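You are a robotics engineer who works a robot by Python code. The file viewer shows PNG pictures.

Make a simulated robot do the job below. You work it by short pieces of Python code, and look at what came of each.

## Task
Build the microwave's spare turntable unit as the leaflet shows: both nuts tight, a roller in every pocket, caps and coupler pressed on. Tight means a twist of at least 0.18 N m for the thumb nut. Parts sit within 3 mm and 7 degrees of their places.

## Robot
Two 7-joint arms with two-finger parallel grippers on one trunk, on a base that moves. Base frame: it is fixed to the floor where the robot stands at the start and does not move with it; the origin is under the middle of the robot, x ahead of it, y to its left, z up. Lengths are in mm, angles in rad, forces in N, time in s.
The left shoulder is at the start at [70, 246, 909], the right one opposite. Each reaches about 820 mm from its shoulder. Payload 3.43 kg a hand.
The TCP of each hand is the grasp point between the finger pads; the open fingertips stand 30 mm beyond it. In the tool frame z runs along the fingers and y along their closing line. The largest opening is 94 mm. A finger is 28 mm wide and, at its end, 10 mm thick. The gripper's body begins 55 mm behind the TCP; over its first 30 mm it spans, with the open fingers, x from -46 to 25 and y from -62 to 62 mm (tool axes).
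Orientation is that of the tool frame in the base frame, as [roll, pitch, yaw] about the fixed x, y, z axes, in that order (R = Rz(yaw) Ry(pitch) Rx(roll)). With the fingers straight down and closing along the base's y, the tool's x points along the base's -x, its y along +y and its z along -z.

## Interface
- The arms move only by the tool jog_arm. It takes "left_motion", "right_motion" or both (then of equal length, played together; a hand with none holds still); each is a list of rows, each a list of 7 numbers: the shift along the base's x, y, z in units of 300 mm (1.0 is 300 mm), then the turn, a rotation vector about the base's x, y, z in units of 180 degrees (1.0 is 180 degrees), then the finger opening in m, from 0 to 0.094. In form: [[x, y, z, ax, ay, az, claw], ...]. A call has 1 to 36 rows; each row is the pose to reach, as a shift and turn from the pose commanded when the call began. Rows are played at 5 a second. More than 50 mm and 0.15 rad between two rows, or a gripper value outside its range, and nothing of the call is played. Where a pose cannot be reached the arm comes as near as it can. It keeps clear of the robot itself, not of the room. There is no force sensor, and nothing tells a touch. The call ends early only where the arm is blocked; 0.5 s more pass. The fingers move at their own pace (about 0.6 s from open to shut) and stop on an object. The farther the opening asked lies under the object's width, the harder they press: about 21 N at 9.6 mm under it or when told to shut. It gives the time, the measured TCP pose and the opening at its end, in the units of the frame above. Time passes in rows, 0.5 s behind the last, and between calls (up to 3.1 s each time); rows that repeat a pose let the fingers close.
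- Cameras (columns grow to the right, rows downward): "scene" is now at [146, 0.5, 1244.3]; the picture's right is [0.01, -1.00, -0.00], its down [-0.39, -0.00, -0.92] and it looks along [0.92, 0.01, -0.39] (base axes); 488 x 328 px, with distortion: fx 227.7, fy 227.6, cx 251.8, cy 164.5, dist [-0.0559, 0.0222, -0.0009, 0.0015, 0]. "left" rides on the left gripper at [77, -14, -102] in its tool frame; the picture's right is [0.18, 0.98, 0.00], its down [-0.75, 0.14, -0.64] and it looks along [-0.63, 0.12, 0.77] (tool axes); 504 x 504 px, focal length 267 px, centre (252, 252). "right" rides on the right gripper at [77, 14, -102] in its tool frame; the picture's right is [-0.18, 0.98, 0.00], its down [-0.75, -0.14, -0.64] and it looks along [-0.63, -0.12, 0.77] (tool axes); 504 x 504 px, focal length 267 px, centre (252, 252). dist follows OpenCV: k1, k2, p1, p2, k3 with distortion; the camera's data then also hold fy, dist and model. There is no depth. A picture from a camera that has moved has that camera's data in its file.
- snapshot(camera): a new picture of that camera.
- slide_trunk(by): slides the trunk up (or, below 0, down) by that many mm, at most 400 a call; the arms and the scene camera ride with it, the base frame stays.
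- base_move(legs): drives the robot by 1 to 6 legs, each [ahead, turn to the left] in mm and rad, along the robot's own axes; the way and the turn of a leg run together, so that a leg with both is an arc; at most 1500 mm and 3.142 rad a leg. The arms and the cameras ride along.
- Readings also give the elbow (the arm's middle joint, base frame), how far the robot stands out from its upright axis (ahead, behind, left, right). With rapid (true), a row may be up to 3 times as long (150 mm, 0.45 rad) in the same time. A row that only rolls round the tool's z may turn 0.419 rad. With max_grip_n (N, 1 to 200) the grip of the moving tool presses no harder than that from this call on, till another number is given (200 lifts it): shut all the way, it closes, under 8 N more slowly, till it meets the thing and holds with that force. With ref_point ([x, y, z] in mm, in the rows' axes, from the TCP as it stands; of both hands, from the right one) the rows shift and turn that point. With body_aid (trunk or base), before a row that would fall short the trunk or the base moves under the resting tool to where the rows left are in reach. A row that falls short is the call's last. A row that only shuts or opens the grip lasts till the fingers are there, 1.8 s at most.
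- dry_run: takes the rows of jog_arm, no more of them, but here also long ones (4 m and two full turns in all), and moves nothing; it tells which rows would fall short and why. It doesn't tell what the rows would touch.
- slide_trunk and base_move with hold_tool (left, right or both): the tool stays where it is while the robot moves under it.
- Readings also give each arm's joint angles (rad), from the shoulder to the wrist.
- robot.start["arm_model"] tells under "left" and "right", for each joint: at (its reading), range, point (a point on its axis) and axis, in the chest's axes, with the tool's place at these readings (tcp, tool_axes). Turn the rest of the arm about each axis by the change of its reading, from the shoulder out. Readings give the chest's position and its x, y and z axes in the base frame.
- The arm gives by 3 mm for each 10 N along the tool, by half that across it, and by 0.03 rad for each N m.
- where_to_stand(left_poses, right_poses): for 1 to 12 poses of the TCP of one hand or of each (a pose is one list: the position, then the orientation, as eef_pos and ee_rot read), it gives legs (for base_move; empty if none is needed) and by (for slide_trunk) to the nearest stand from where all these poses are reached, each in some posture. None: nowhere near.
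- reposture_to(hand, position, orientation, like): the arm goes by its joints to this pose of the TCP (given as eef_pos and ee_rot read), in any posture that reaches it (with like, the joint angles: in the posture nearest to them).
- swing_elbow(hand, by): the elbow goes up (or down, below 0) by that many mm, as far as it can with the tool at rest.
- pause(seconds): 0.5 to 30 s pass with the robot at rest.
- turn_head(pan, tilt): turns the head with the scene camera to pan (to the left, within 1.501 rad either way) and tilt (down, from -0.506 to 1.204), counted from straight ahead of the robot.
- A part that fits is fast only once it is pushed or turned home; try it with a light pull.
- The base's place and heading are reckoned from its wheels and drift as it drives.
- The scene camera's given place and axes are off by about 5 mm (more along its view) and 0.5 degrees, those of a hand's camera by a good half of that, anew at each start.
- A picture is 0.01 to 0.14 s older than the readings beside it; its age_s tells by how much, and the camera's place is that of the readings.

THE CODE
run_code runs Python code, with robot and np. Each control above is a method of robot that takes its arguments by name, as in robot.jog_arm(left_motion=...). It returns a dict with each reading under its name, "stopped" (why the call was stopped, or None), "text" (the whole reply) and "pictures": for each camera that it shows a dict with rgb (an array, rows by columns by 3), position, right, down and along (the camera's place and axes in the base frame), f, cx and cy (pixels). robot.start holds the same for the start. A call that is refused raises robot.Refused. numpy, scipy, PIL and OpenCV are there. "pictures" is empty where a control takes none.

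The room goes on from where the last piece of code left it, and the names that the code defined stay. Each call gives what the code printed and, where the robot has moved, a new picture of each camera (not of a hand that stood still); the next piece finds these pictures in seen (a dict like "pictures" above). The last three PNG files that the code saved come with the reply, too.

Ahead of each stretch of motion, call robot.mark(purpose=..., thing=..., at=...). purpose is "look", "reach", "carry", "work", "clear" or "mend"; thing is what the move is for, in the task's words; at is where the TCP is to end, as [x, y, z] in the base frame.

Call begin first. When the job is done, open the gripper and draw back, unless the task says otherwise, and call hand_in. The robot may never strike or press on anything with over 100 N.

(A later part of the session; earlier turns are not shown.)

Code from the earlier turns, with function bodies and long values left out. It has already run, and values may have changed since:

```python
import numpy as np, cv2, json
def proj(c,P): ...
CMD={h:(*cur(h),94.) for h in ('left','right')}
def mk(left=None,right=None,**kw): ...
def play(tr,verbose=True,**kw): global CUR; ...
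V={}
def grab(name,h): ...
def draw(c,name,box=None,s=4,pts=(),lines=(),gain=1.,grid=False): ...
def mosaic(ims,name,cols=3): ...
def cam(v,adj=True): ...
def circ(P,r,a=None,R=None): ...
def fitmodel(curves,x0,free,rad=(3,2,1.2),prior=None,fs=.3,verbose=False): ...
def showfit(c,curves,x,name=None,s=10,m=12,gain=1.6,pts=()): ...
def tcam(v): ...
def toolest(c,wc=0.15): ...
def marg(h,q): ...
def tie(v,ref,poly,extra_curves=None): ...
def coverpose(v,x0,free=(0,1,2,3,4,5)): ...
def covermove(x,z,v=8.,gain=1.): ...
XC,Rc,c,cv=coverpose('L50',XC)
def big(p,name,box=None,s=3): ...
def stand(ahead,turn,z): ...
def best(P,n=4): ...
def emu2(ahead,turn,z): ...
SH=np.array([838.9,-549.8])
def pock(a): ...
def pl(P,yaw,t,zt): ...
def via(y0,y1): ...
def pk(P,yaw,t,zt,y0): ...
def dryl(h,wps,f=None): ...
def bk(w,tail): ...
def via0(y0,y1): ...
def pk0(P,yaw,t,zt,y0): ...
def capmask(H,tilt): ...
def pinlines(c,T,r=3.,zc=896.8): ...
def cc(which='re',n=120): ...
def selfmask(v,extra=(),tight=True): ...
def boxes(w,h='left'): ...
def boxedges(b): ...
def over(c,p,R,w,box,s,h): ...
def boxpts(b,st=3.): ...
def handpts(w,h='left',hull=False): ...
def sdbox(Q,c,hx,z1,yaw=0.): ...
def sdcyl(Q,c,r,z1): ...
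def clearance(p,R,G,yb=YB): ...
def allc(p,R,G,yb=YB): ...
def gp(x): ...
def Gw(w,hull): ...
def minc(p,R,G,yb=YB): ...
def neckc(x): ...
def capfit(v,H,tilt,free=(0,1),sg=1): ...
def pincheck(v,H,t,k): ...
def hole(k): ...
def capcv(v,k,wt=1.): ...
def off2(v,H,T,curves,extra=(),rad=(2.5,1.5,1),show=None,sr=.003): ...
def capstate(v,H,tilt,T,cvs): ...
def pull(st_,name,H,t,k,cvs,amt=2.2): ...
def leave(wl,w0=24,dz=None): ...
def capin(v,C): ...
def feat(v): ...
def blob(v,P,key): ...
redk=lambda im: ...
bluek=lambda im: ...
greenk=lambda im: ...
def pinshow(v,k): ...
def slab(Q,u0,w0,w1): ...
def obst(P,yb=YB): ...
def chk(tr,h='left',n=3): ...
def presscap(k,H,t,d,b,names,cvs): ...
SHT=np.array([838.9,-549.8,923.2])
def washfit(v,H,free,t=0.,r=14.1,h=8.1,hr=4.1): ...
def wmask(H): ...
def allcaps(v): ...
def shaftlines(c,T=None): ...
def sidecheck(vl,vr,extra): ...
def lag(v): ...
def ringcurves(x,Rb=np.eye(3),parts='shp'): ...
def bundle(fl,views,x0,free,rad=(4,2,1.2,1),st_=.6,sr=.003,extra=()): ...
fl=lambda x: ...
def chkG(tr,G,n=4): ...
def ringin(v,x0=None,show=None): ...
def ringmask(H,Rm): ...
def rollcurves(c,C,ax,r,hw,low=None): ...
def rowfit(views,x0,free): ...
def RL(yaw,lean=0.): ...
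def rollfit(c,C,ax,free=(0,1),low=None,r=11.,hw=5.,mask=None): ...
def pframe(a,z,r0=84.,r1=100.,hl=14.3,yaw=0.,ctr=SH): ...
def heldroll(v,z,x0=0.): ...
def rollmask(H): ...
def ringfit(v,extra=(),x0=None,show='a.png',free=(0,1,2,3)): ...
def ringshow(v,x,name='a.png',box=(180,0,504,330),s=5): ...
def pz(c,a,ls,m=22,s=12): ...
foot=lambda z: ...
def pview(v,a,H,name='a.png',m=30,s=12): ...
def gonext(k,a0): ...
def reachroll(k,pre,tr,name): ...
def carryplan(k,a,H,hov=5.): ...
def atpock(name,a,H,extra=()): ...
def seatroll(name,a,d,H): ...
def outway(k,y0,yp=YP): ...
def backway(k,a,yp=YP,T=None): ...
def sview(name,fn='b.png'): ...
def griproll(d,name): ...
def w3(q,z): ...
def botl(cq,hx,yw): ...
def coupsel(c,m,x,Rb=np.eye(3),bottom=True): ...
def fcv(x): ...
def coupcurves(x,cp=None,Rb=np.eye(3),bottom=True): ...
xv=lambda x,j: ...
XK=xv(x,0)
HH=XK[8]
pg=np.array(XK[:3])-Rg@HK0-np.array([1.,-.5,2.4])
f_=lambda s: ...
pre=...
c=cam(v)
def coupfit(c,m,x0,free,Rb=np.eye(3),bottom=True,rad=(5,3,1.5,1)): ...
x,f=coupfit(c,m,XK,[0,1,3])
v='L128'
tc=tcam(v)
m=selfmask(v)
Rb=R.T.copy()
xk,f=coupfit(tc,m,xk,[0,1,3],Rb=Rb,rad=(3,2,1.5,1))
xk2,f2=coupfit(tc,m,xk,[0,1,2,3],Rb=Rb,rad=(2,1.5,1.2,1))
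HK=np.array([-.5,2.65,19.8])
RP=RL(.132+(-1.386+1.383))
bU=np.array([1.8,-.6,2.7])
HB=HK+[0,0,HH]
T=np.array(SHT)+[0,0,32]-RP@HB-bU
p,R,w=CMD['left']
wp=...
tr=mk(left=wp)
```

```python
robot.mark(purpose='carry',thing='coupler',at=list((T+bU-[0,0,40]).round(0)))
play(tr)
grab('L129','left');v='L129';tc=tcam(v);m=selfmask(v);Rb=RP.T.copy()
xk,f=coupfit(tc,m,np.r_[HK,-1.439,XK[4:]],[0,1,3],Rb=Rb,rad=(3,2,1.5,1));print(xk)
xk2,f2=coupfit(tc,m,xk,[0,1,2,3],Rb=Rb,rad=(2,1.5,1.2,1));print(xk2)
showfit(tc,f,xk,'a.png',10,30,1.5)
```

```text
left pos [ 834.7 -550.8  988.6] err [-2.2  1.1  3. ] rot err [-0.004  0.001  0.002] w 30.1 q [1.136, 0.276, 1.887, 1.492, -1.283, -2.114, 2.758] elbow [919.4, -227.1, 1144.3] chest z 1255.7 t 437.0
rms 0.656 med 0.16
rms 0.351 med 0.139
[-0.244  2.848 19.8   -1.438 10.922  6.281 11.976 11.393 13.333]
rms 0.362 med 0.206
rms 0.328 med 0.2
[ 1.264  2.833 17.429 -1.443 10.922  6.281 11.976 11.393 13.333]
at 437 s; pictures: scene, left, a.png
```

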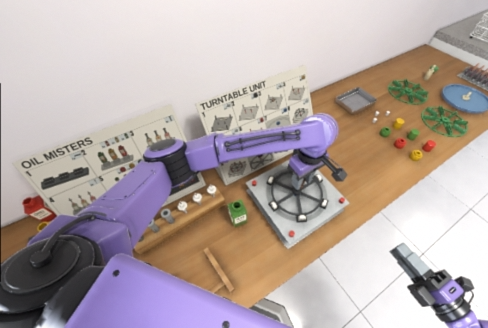

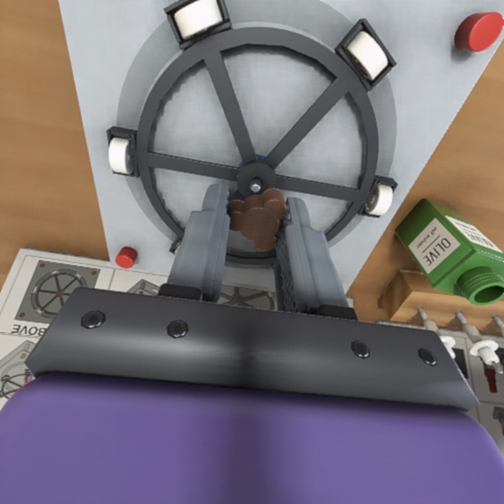

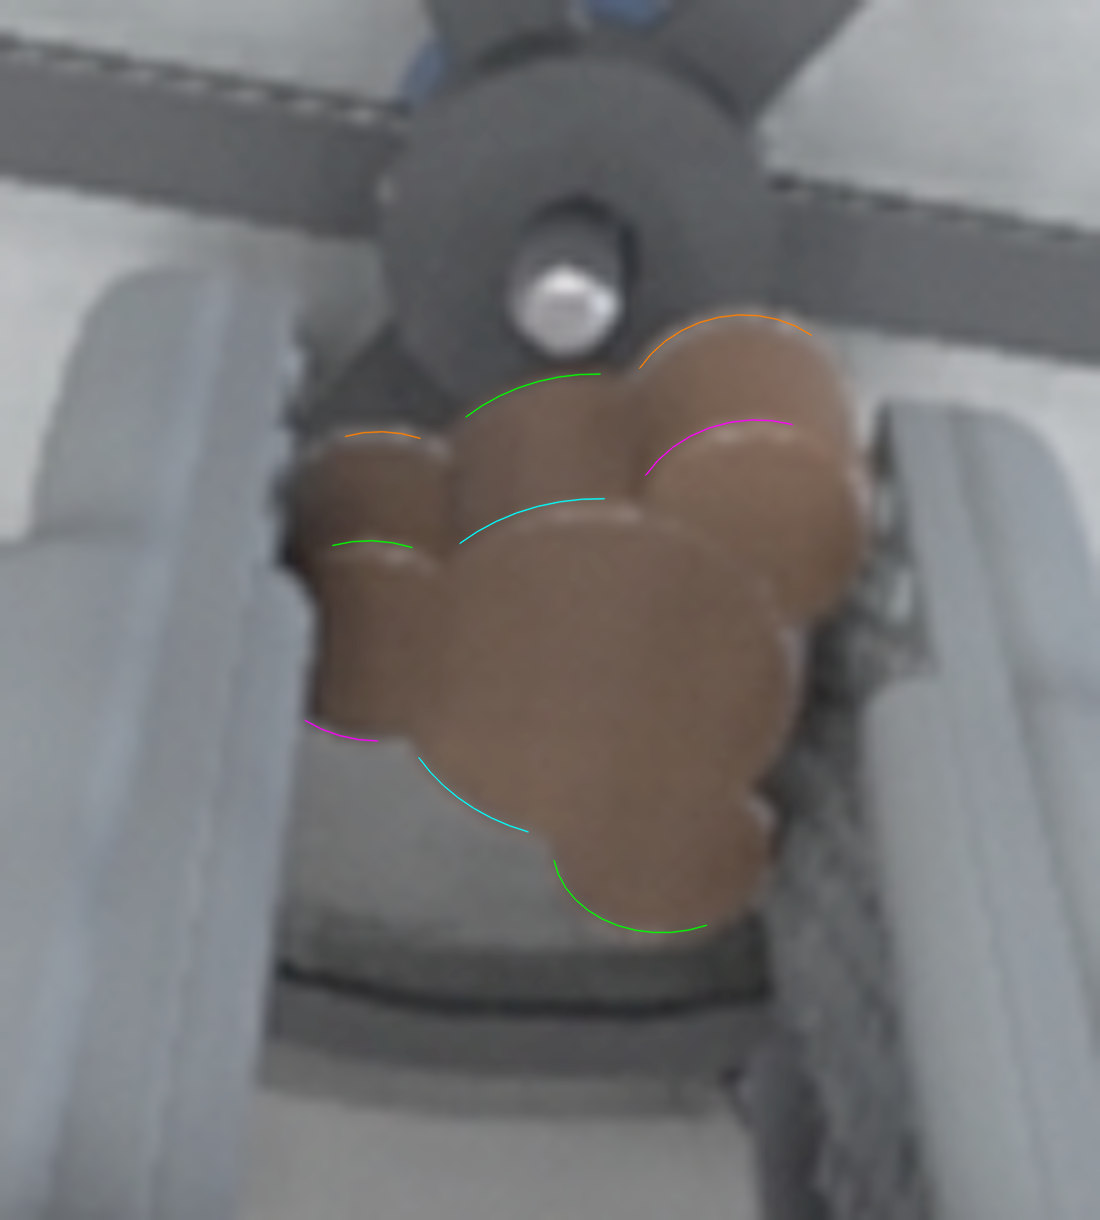

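```python
HK=np.array([-.4,2.8,19.8]);HB=HK+[0,0,HH]
def coupmask(H): return [np.vstack([circ(H+[0,0,z],11.5) for z in(0,HH)])]+[np.vstack([circ(H+[12*np.sin(a),-12*np.cos(a),z],6.8) for z in(0,11.5)]) for a in(0,2.094,-2.094)]
def rimcv(): return [(circ(np.r_[XC[:3]],XC[10],np.linspace(an+.28,an+np.pi/3-.28,14)),None,1.) for an in .132+np.pi/2+np.arange(6)*np.pi/3]
print(XC)
d=off2(v,HB,SHT,cc('e')+allcaps(v)+rimcv(),coupmask(HK),show='b.png')
grab('R66','right');V['R66']['adj']=V['R53']['adj']
def coupworld(v,H):
    p,R=V[v]['adj'];return [P for P,_,_ in coupcurves(np.r_[p+R@H,-1.439,XK[4:]])]
def sideshow(vl,vr,H,name='a.png',m=28):
    c=cam(vl);r_=cam(vr);p,R=V[vl]['adj'];mid=.5*(p+R@(H+[0,0,HH])+SHT)
    uv=proj(r_,np.array([mid]*2))[0];b=(uv[0]-m,uv[1]-m,uv[0]+m,uv[1]+m);uv=proj(c,np.array([SHT]*2))[0];b2=(uv[0]-m,uv[1]-m,uv[0]+m,uv[1]+m)
    sl=lambda c:[proj(c,circ(SHT-[0,0,1.2],3.5)),proj(c,circ(SHT,2.3)),proj(c,circ(np.r_[SH,913.5],14))]
    s=int(720/(2*m))
    mosaic([draw(c,None,b2,s,gain=1.3),draw(c,None,b2,s,gain=1.3,lines=sl(c)),draw(r_,None,b,s,gain=1.3),draw(r_,None,b,s,gain=1.3,lines=sl(r_)+[proj(r_,P) for P in coupworld(vl,H)])],name,2)
sideshow(v,'R66',HK,m=36)
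```

```text
[ 838.697 -549.693  896.839    0.13    -0.      -0.003  100.       3.8      6.      85.05    98.95   120.2  ]
rms 0.259 med 0.078
L129 track [ 1.88 -0.89  0.41 -1.03  0.6   4.75] 337 adj-cmd [-0.   -0.01  3.3 ] to go [  1.97  -0.57 -32.59]
at 437 s; pictures: b.png, a.png
```

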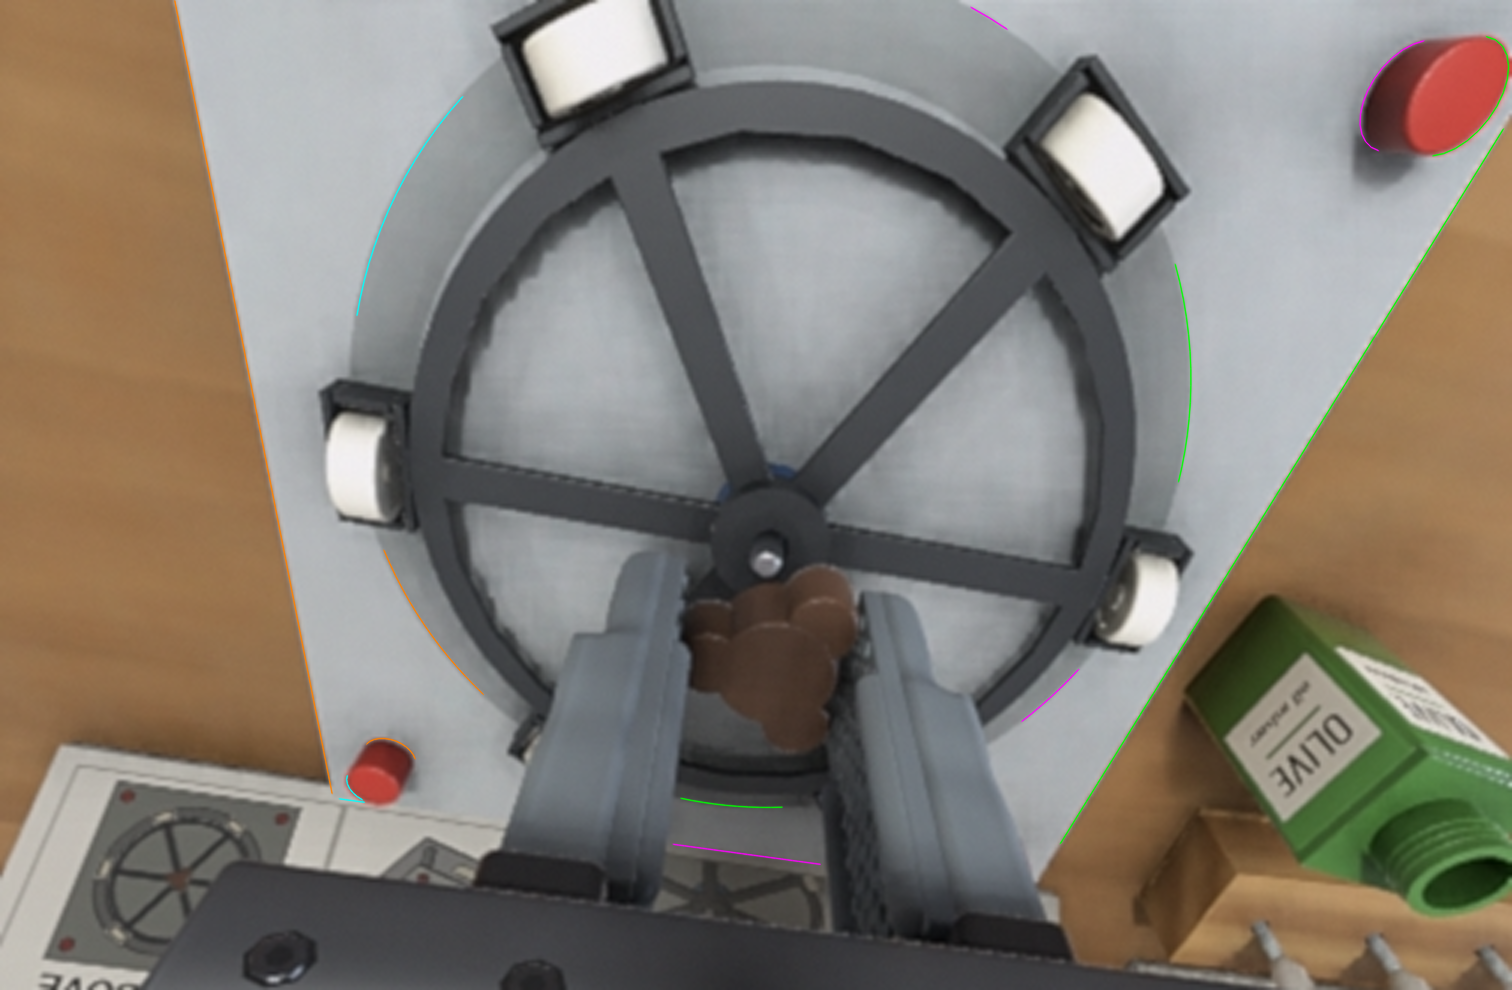

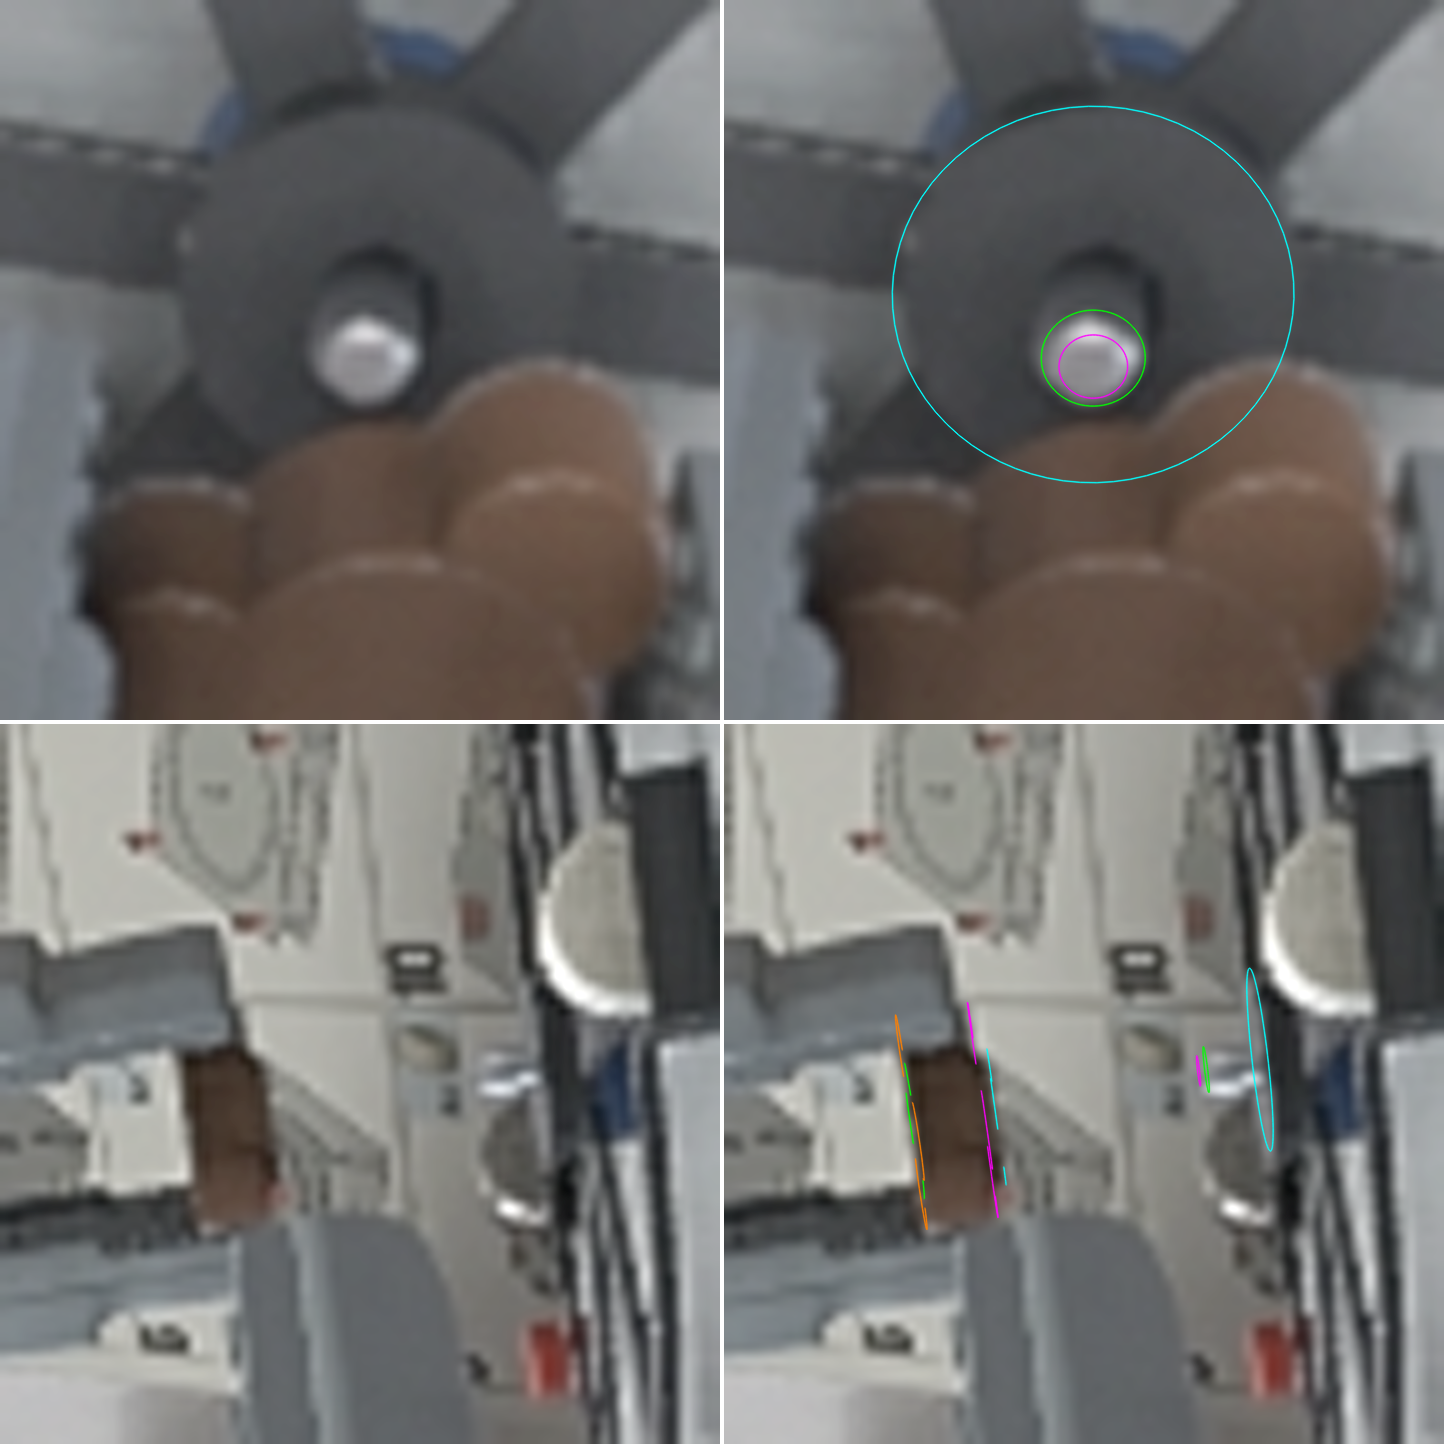

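```python
p,R,w=CMD['left']
play(mk(left=[(p+[1.1,-.5,-18],R,w,14),(p+[1.1,-.5,-30],R,w,7)],blend=0))
grab('L130','left');v='L130';grab('R67','right');V['R67']['adj']=V['R53']['adj']
d=off2(v,HB,SHT,cc('e')+allcaps(v)+rimcv(),coupmask(HK))
sideshow(v,'R67',HK,m=30)
```

```text
left pos [ 837.5 -552.4  957.9] err [-0.5 -0.   2.3] rot err [-0.004  0.001  0.002] w 30.1 q [1.082, 0.267, 1.88, 1.454, -1.372, -2.047, 2.691] elbow [911.5, -226.4, 1130.6] chest z 1255.1 t 438.7
L130 track [ 1.43 -0.44  0.19 -0.97  1.79  4.54] 239 adj-cmd [ 0.9  -0.61  2.33] to go [ 0.02  0.52 -1.62]
at 439 s; pictures: scene, left, a.png
```

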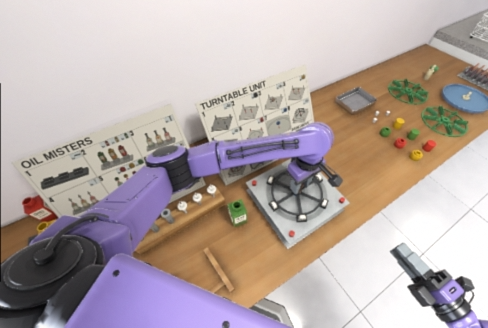

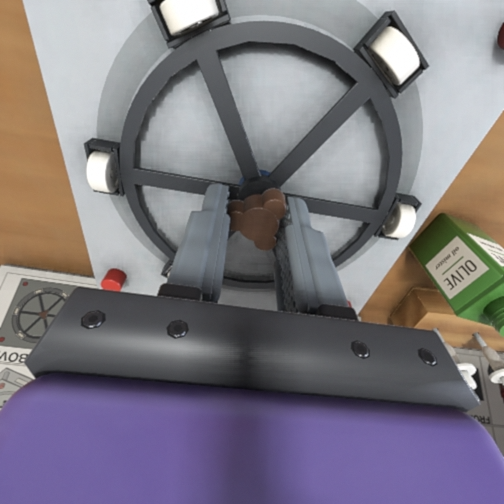

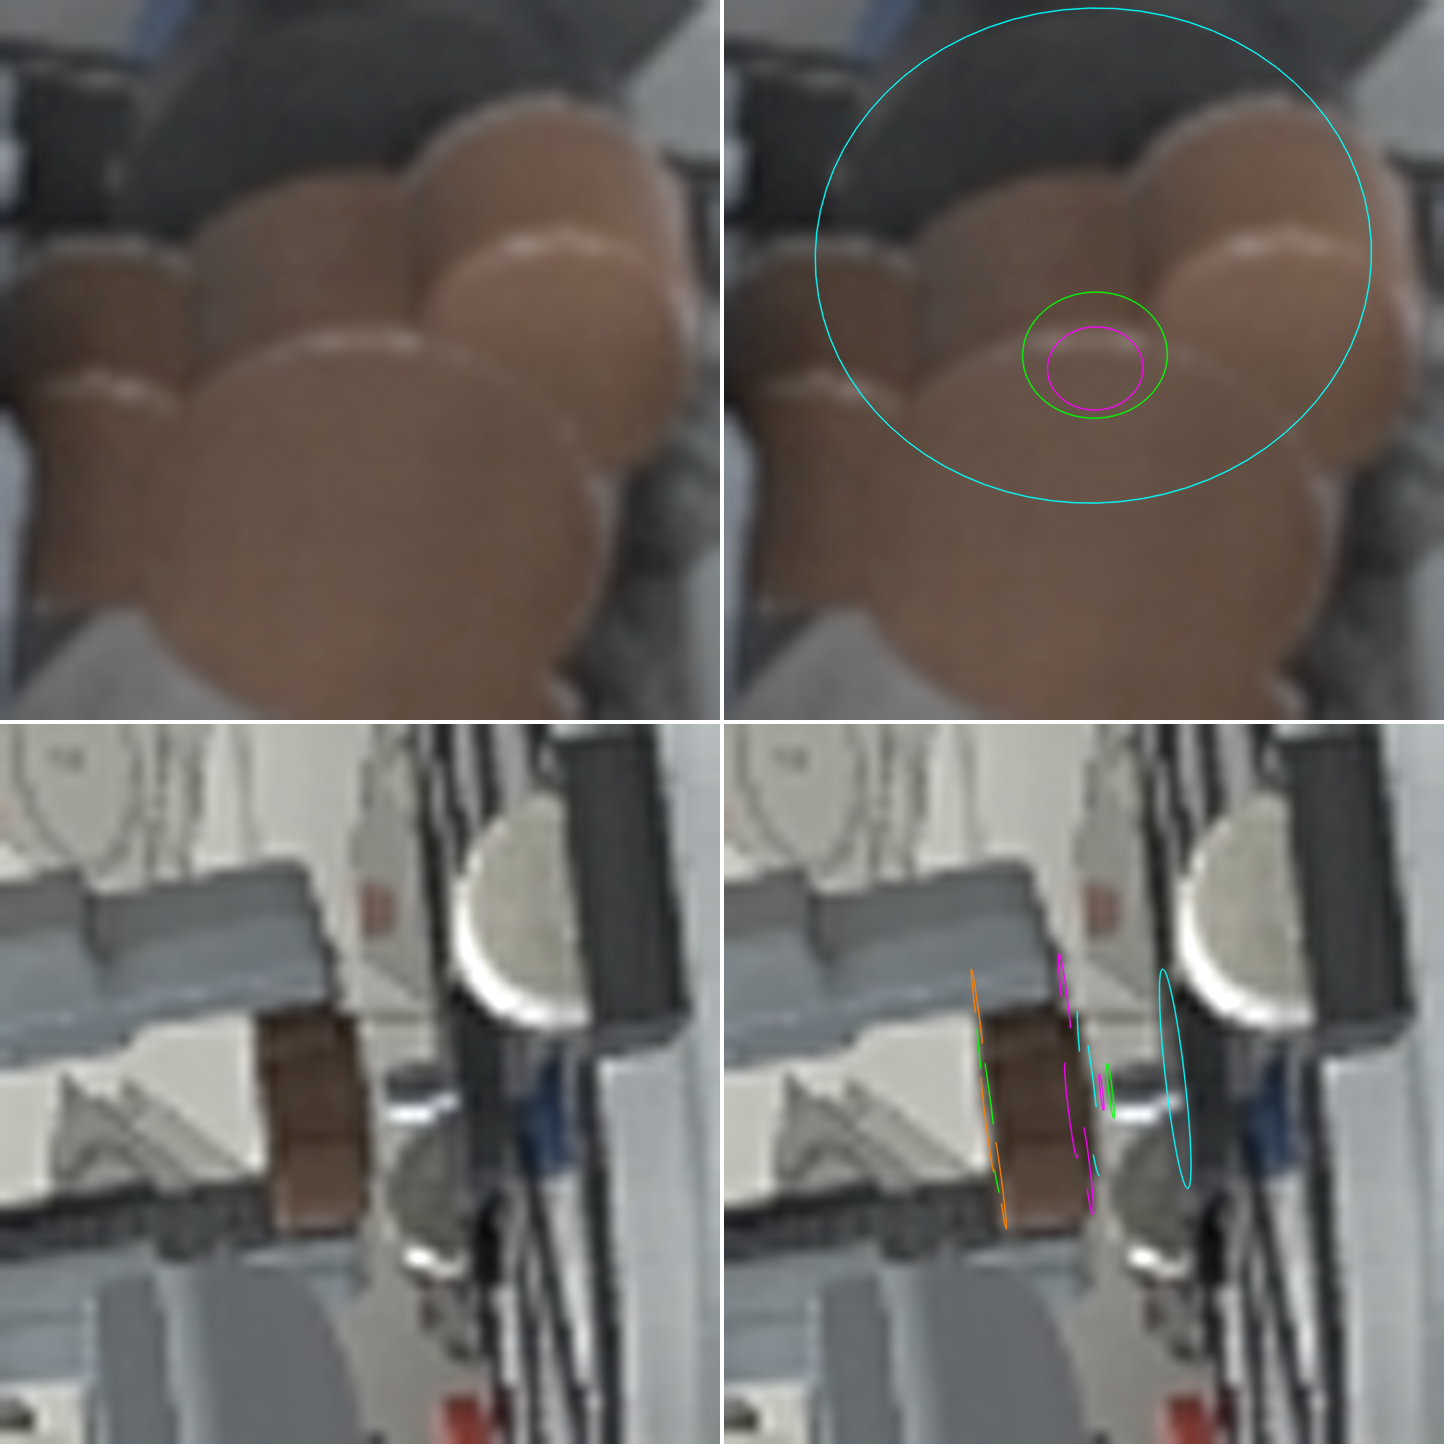

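```python
robot.mark(purpose='work',thing='coupler',at=[838,-553,947])
p,R,w=CMD['left'];P0=p.copy()
play(mk(left=[(p+[0,.25,-2],R,w,3),(p+[0,.25,-9],R,w,4)],blend=0,ease=False))
def kstate(vl,vr):
    grab(vl,'left');grab(vr,'right');V[vr]['adj']=V['R53']['adj']
    tc=tcam(vl);m=selfmask(vl);xk,f=coupfit(tc,m,np.r_[HK,-1.439,XK[4:]],[0,1,3],Rb=RP.T.copy(),rad=(3,2,1.5,1));print('in hand',xk[:4])
    d=off2(vl,HB,SHT,cc('e')+allcaps(vl)+rimcv(),coupmask(HK));print('bottom z',SHT[2]-d[2],'cmd dz',CMD['left'][0][2]-P0[2])
    sideshow(vl,vr,HK,m=30)
kstate('L131','R68')
```

```text
left pos [ 838.1 -553.6  949.9] err [ 0.1 -1.5  3.3] rot err [0.001 0.004 0.001] w 30.1 q [1.075, 0.262, 1.873, 1.435, -1.391, -2.023, 2.669] elbow [910.6, -226.2, 1126.6] chest z 1255.1 t 439.7
rms 0.388 med 0.241
rms 0.385 med 0.241
in hand [-0.298  2.77  19.8   -1.439]
L131 track [ 1.08 -0.27 -0.14  0.16  1.02  5.06] 215 adj-cmd [ 1.11 -1.71  3.  ] to go [-0.11  1.23  6.7 ]
bottom z 916.5026469360123 cmd dz -9.0
at 440 s; pictures: scene, left, a.png
```

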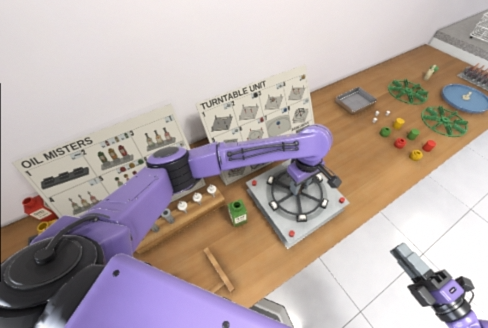

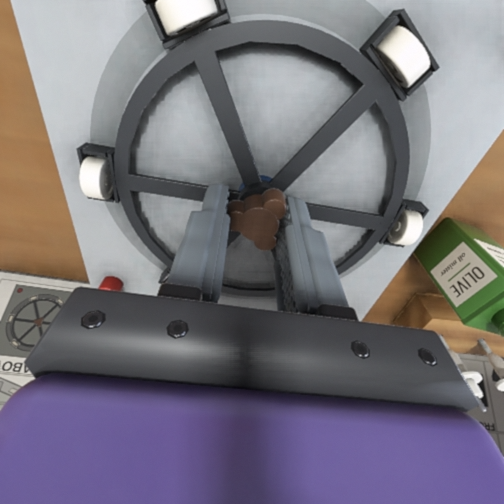

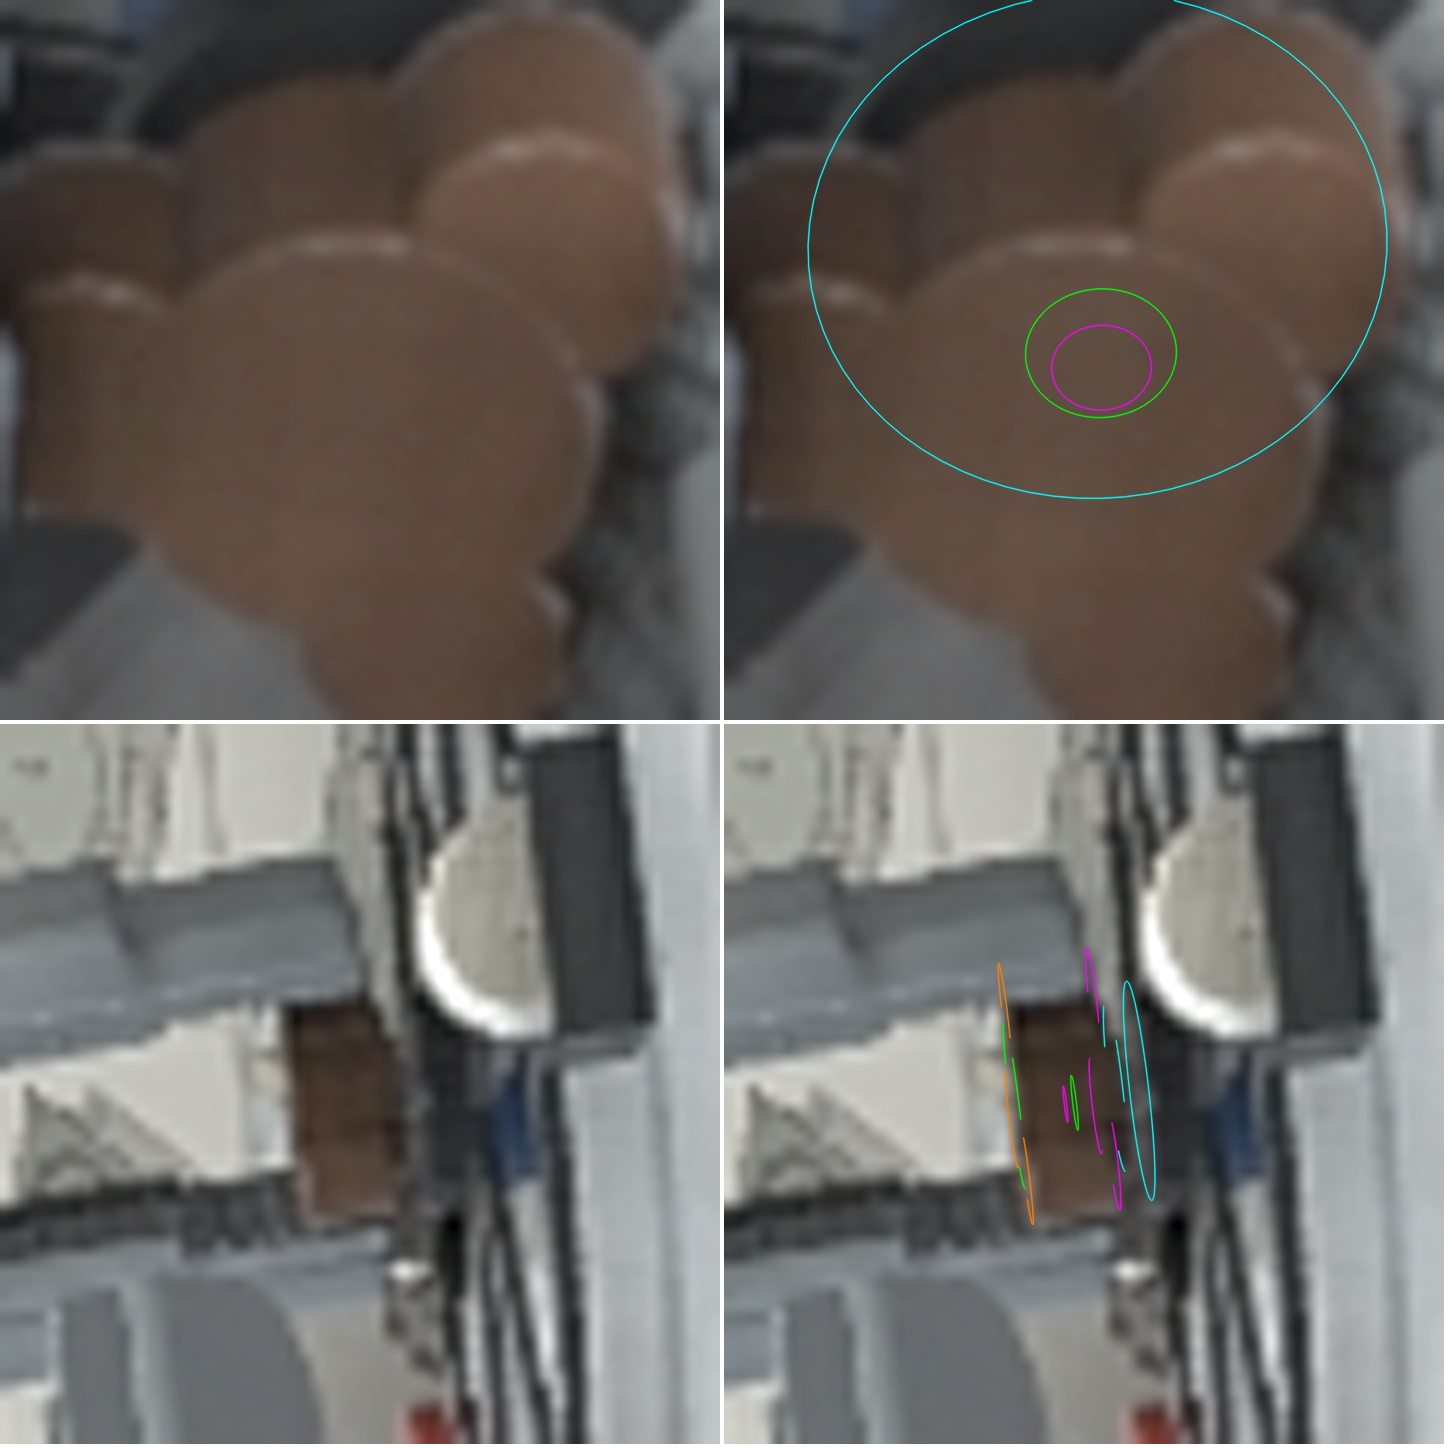

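```python
p,R,w=CMD['left']
play(mk(left=[(p+[0,.7,-2],R,w,2),(p+[0,.7,-8.5],R,w,3)],blend=0,ease=False))
kstate('L132','R69')
```

```text
left pos [ 838.  -552.2  947.1] err [-0.  -0.8  9. ] rot err [-0.005  0.    -0.   ] w 30.1 q [1.058, 0.26, 1.885, 1.435, -1.41, -2.023, 2.662] elbow [909.9, -224.7, 1125.6] chest z 1257.1 t 440.9
rms 0.369 med 0.207
rms 0.37 med 0.208
in hand [-0.331  2.805 19.8   -1.442]
L132 track [ 1.48  0.79  0.28 -7.47  5.01  2.88] 210 adj-cmd [ 1.29 -0.48  9.2 ] to go [-0.26 -0.27  9.03]
bottom z 914.1707835709368 cmd dz -17.5
at 441 s; pictures: scene, a.png
```

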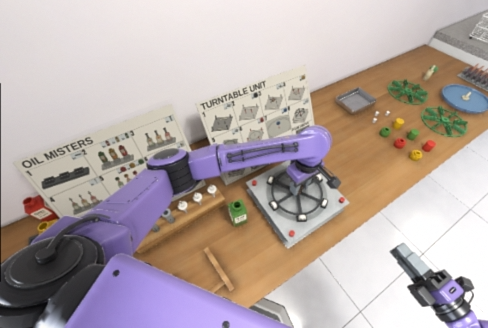

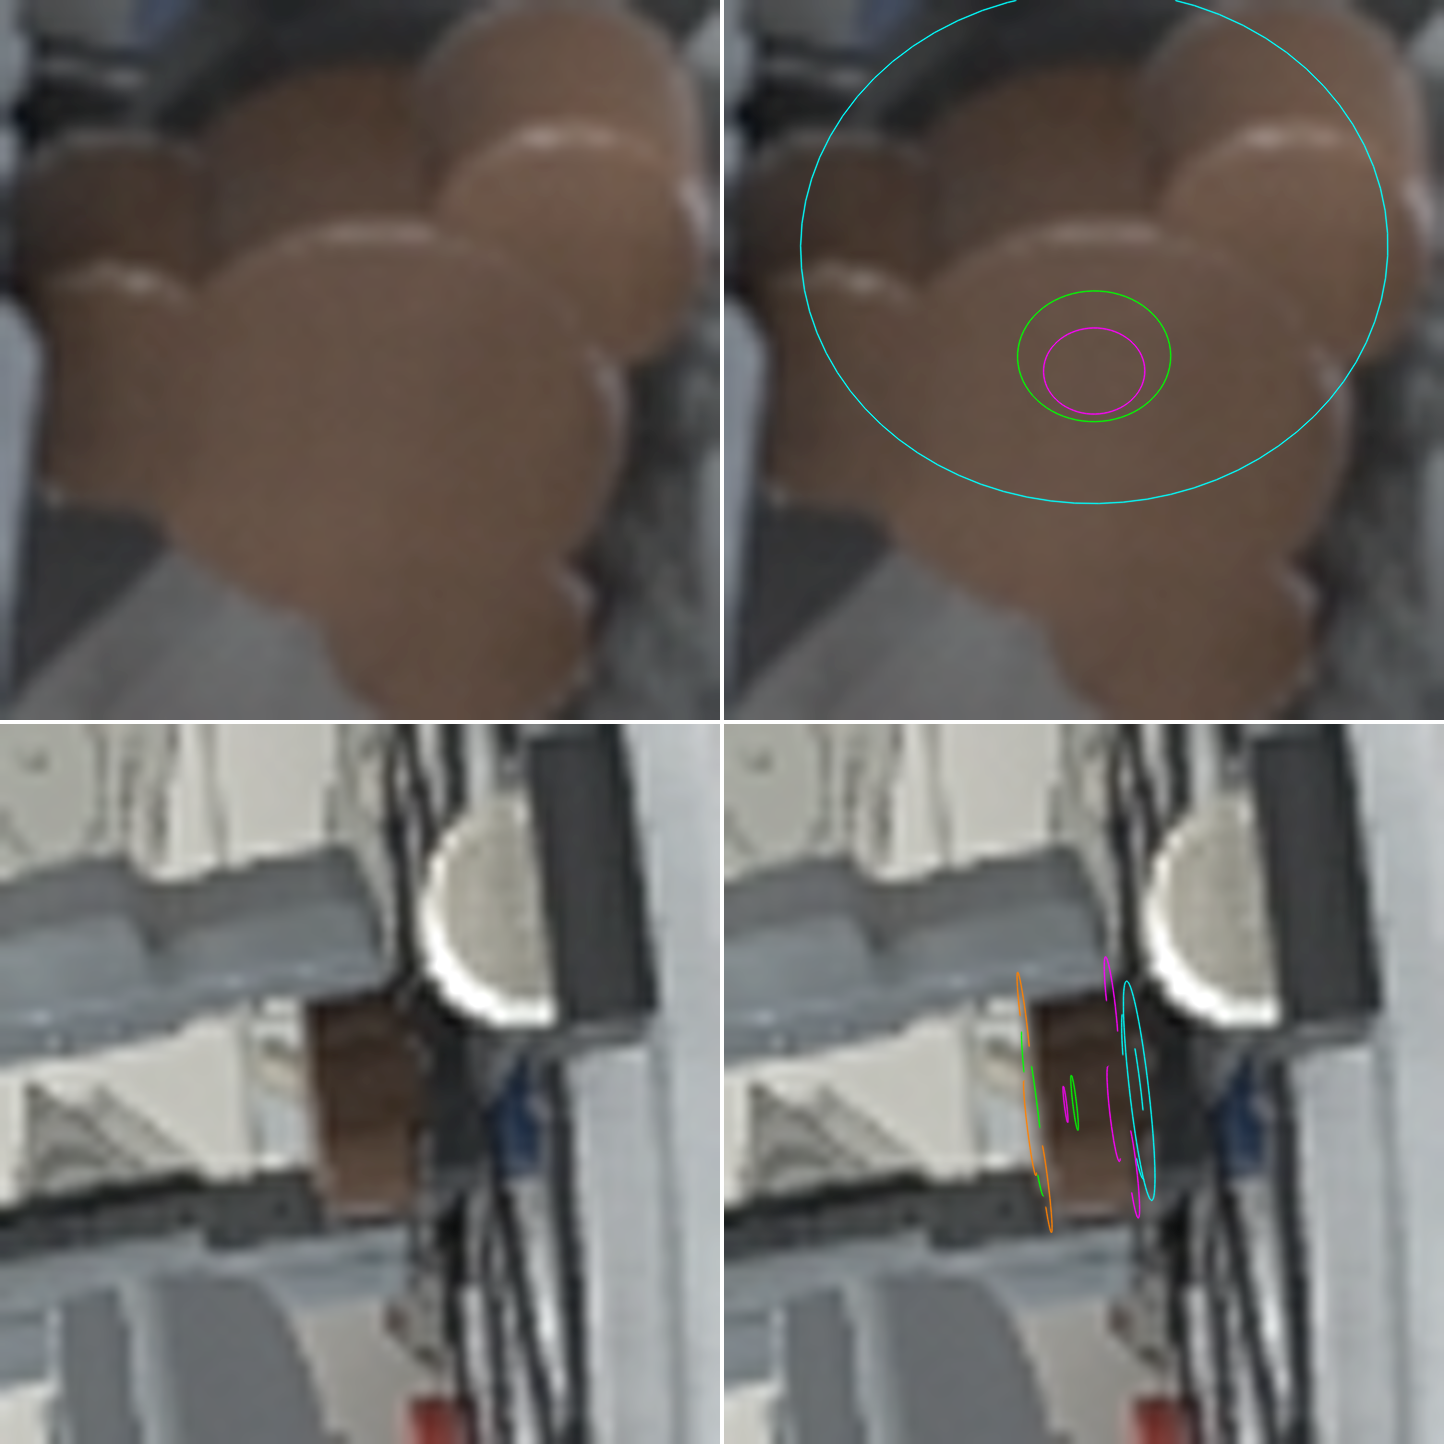

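```python
p,R,w=CMD['left']
play(mk(left=[(p+[0,0,9.2],R,w,4)],blend=0,ease=False))
kstate('L133','R70')
```

```text
left pos [ 838.1 -552.3  947.1] err [ 0.1 -0.9 -0.2] rot err [-0.004  0.003 -0.   ] w 29.9 q [1.065, 0.265, 1.878, 1.443, -1.401, -2.021, 2.669] elbow [911.0, -221.4, 1127.1] chest z 1256.3 t 441.7
rms 0.365 med 0.175
rms 0.366 med 0.174
in hand [-0.338  2.789 19.8   -1.442]
L133 track [ 1.4   0.26  0.41 -6.65  3.7   3.46] 206 adj-cmd [ 1.38 -0.66  0.  ] to go [-0.31 -0.2   9.02]
bottom z 914.179072779677 cmd dz -8.299999999999955
at 442 s; pictures: scene, a.png
```

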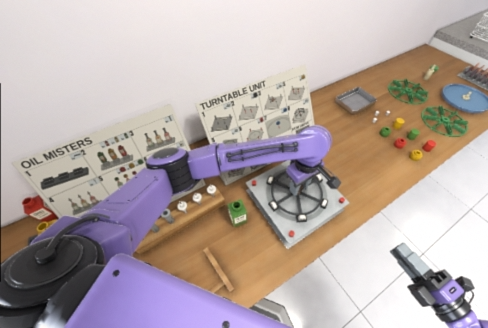

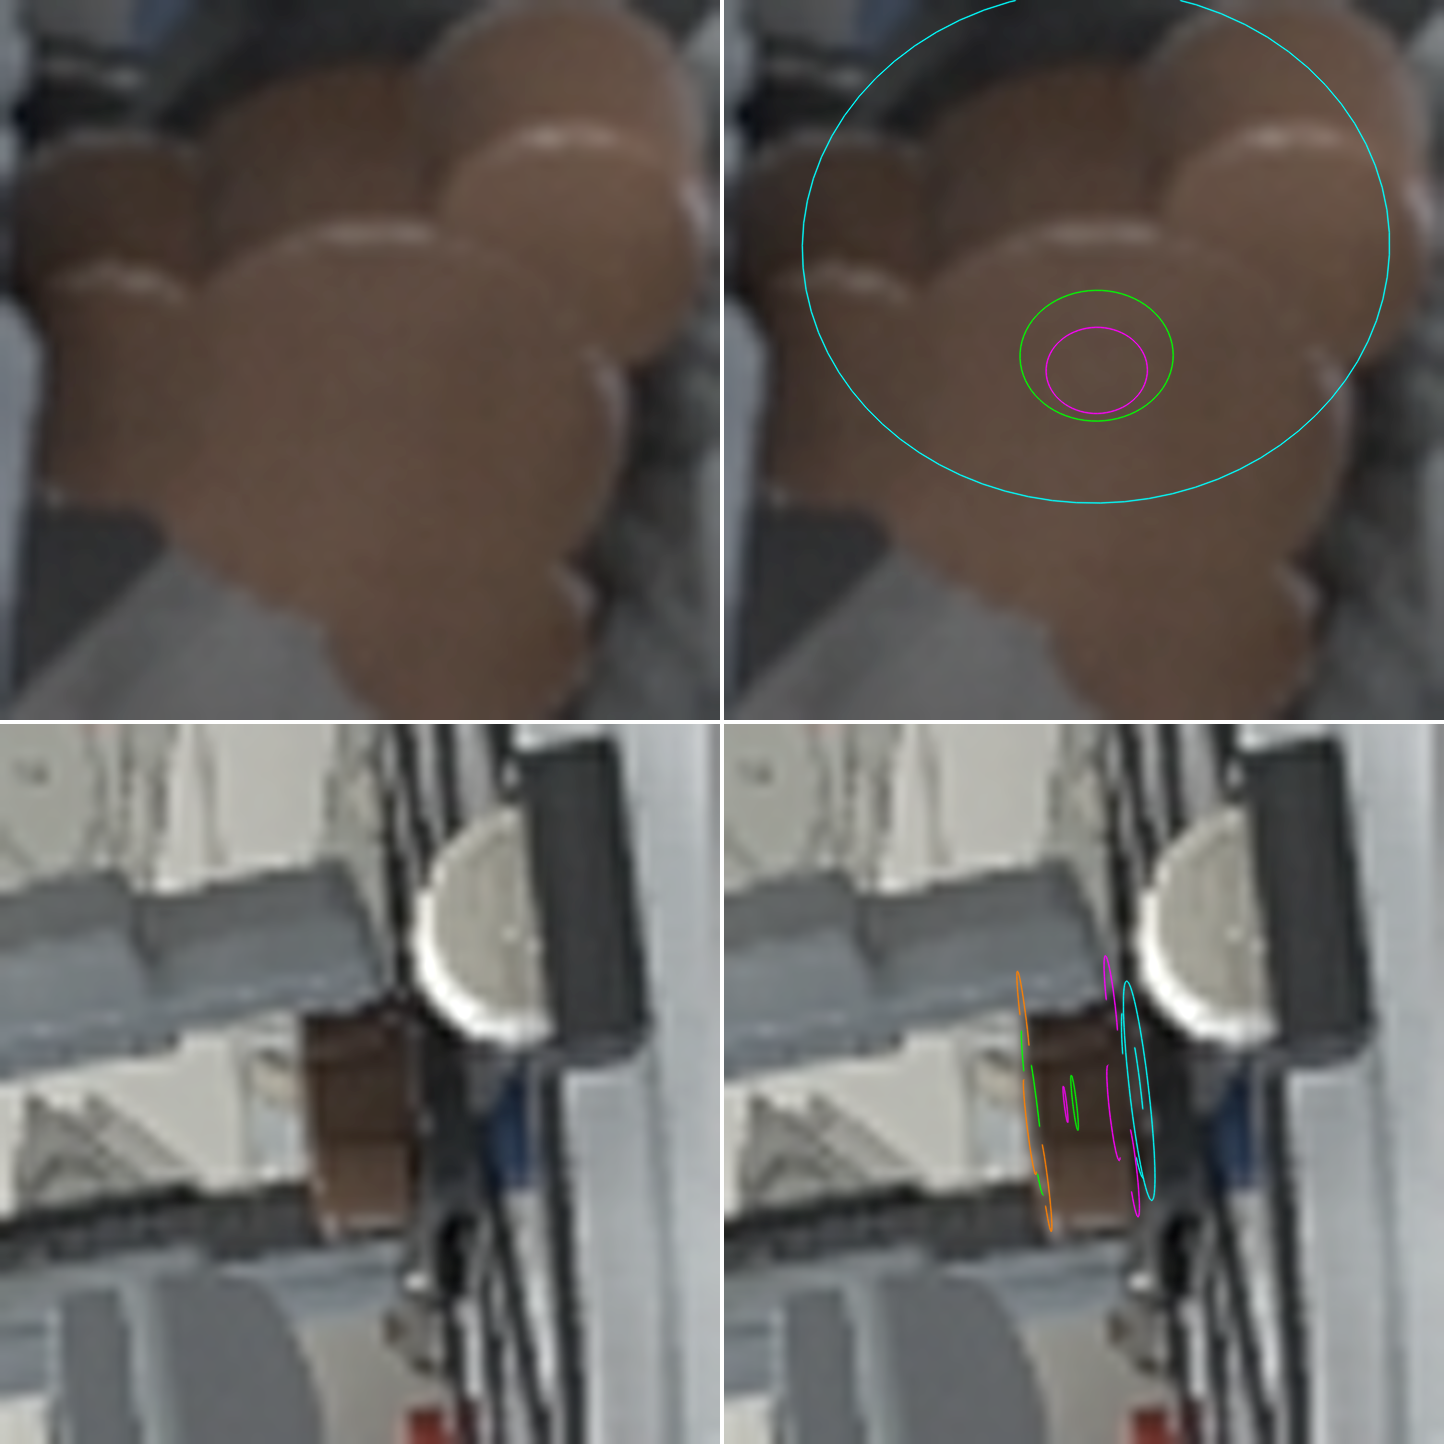

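```python
pre,tr=leave(lambda ps,R:[(ps+[0,0,22],R,48,25),(ps+[-12,0,80],R,75),(ps+[-25,0,135],R,90)],w0=44,dz=-2.5)
print(dryl('left',tr['left']))
robot.mark(purpose='clear',thing='coupler',at=list(tr['left'][-1][0].round(0)))
p,R,w=CMD['left'];ps=pre['left'][0][0]
play({'left':[(ps,R,0),(ps,R,44),(ps,R,44)]},verbose=False);play(tr)
grab('L134','left');grab('R71','right');V['R71']['adj']=V['R53']['adj'];sview('S24','c.png')
draw(V['L134'],'a.png',(60,0,460,330),4,gain=1.2);draw(V['R71'],'b.png',(270,50,390,290),6,gain=1.2)
```

```text
every row is in reach
left pos [ 814.3 -549.3 1082.8] err [1.3 2.1 3. ] rot err [-0.003 -0.001 -0.001] w 89.9 q [1.491, 0.298, 1.709, 1.566, -0.949, -2.073, 2.875] elbow [933.8, -239.3, 1238.2] chest z 1256.5 t 444.4
at 444 s; pictures: scene, left, c.png, a.png, b.png
```

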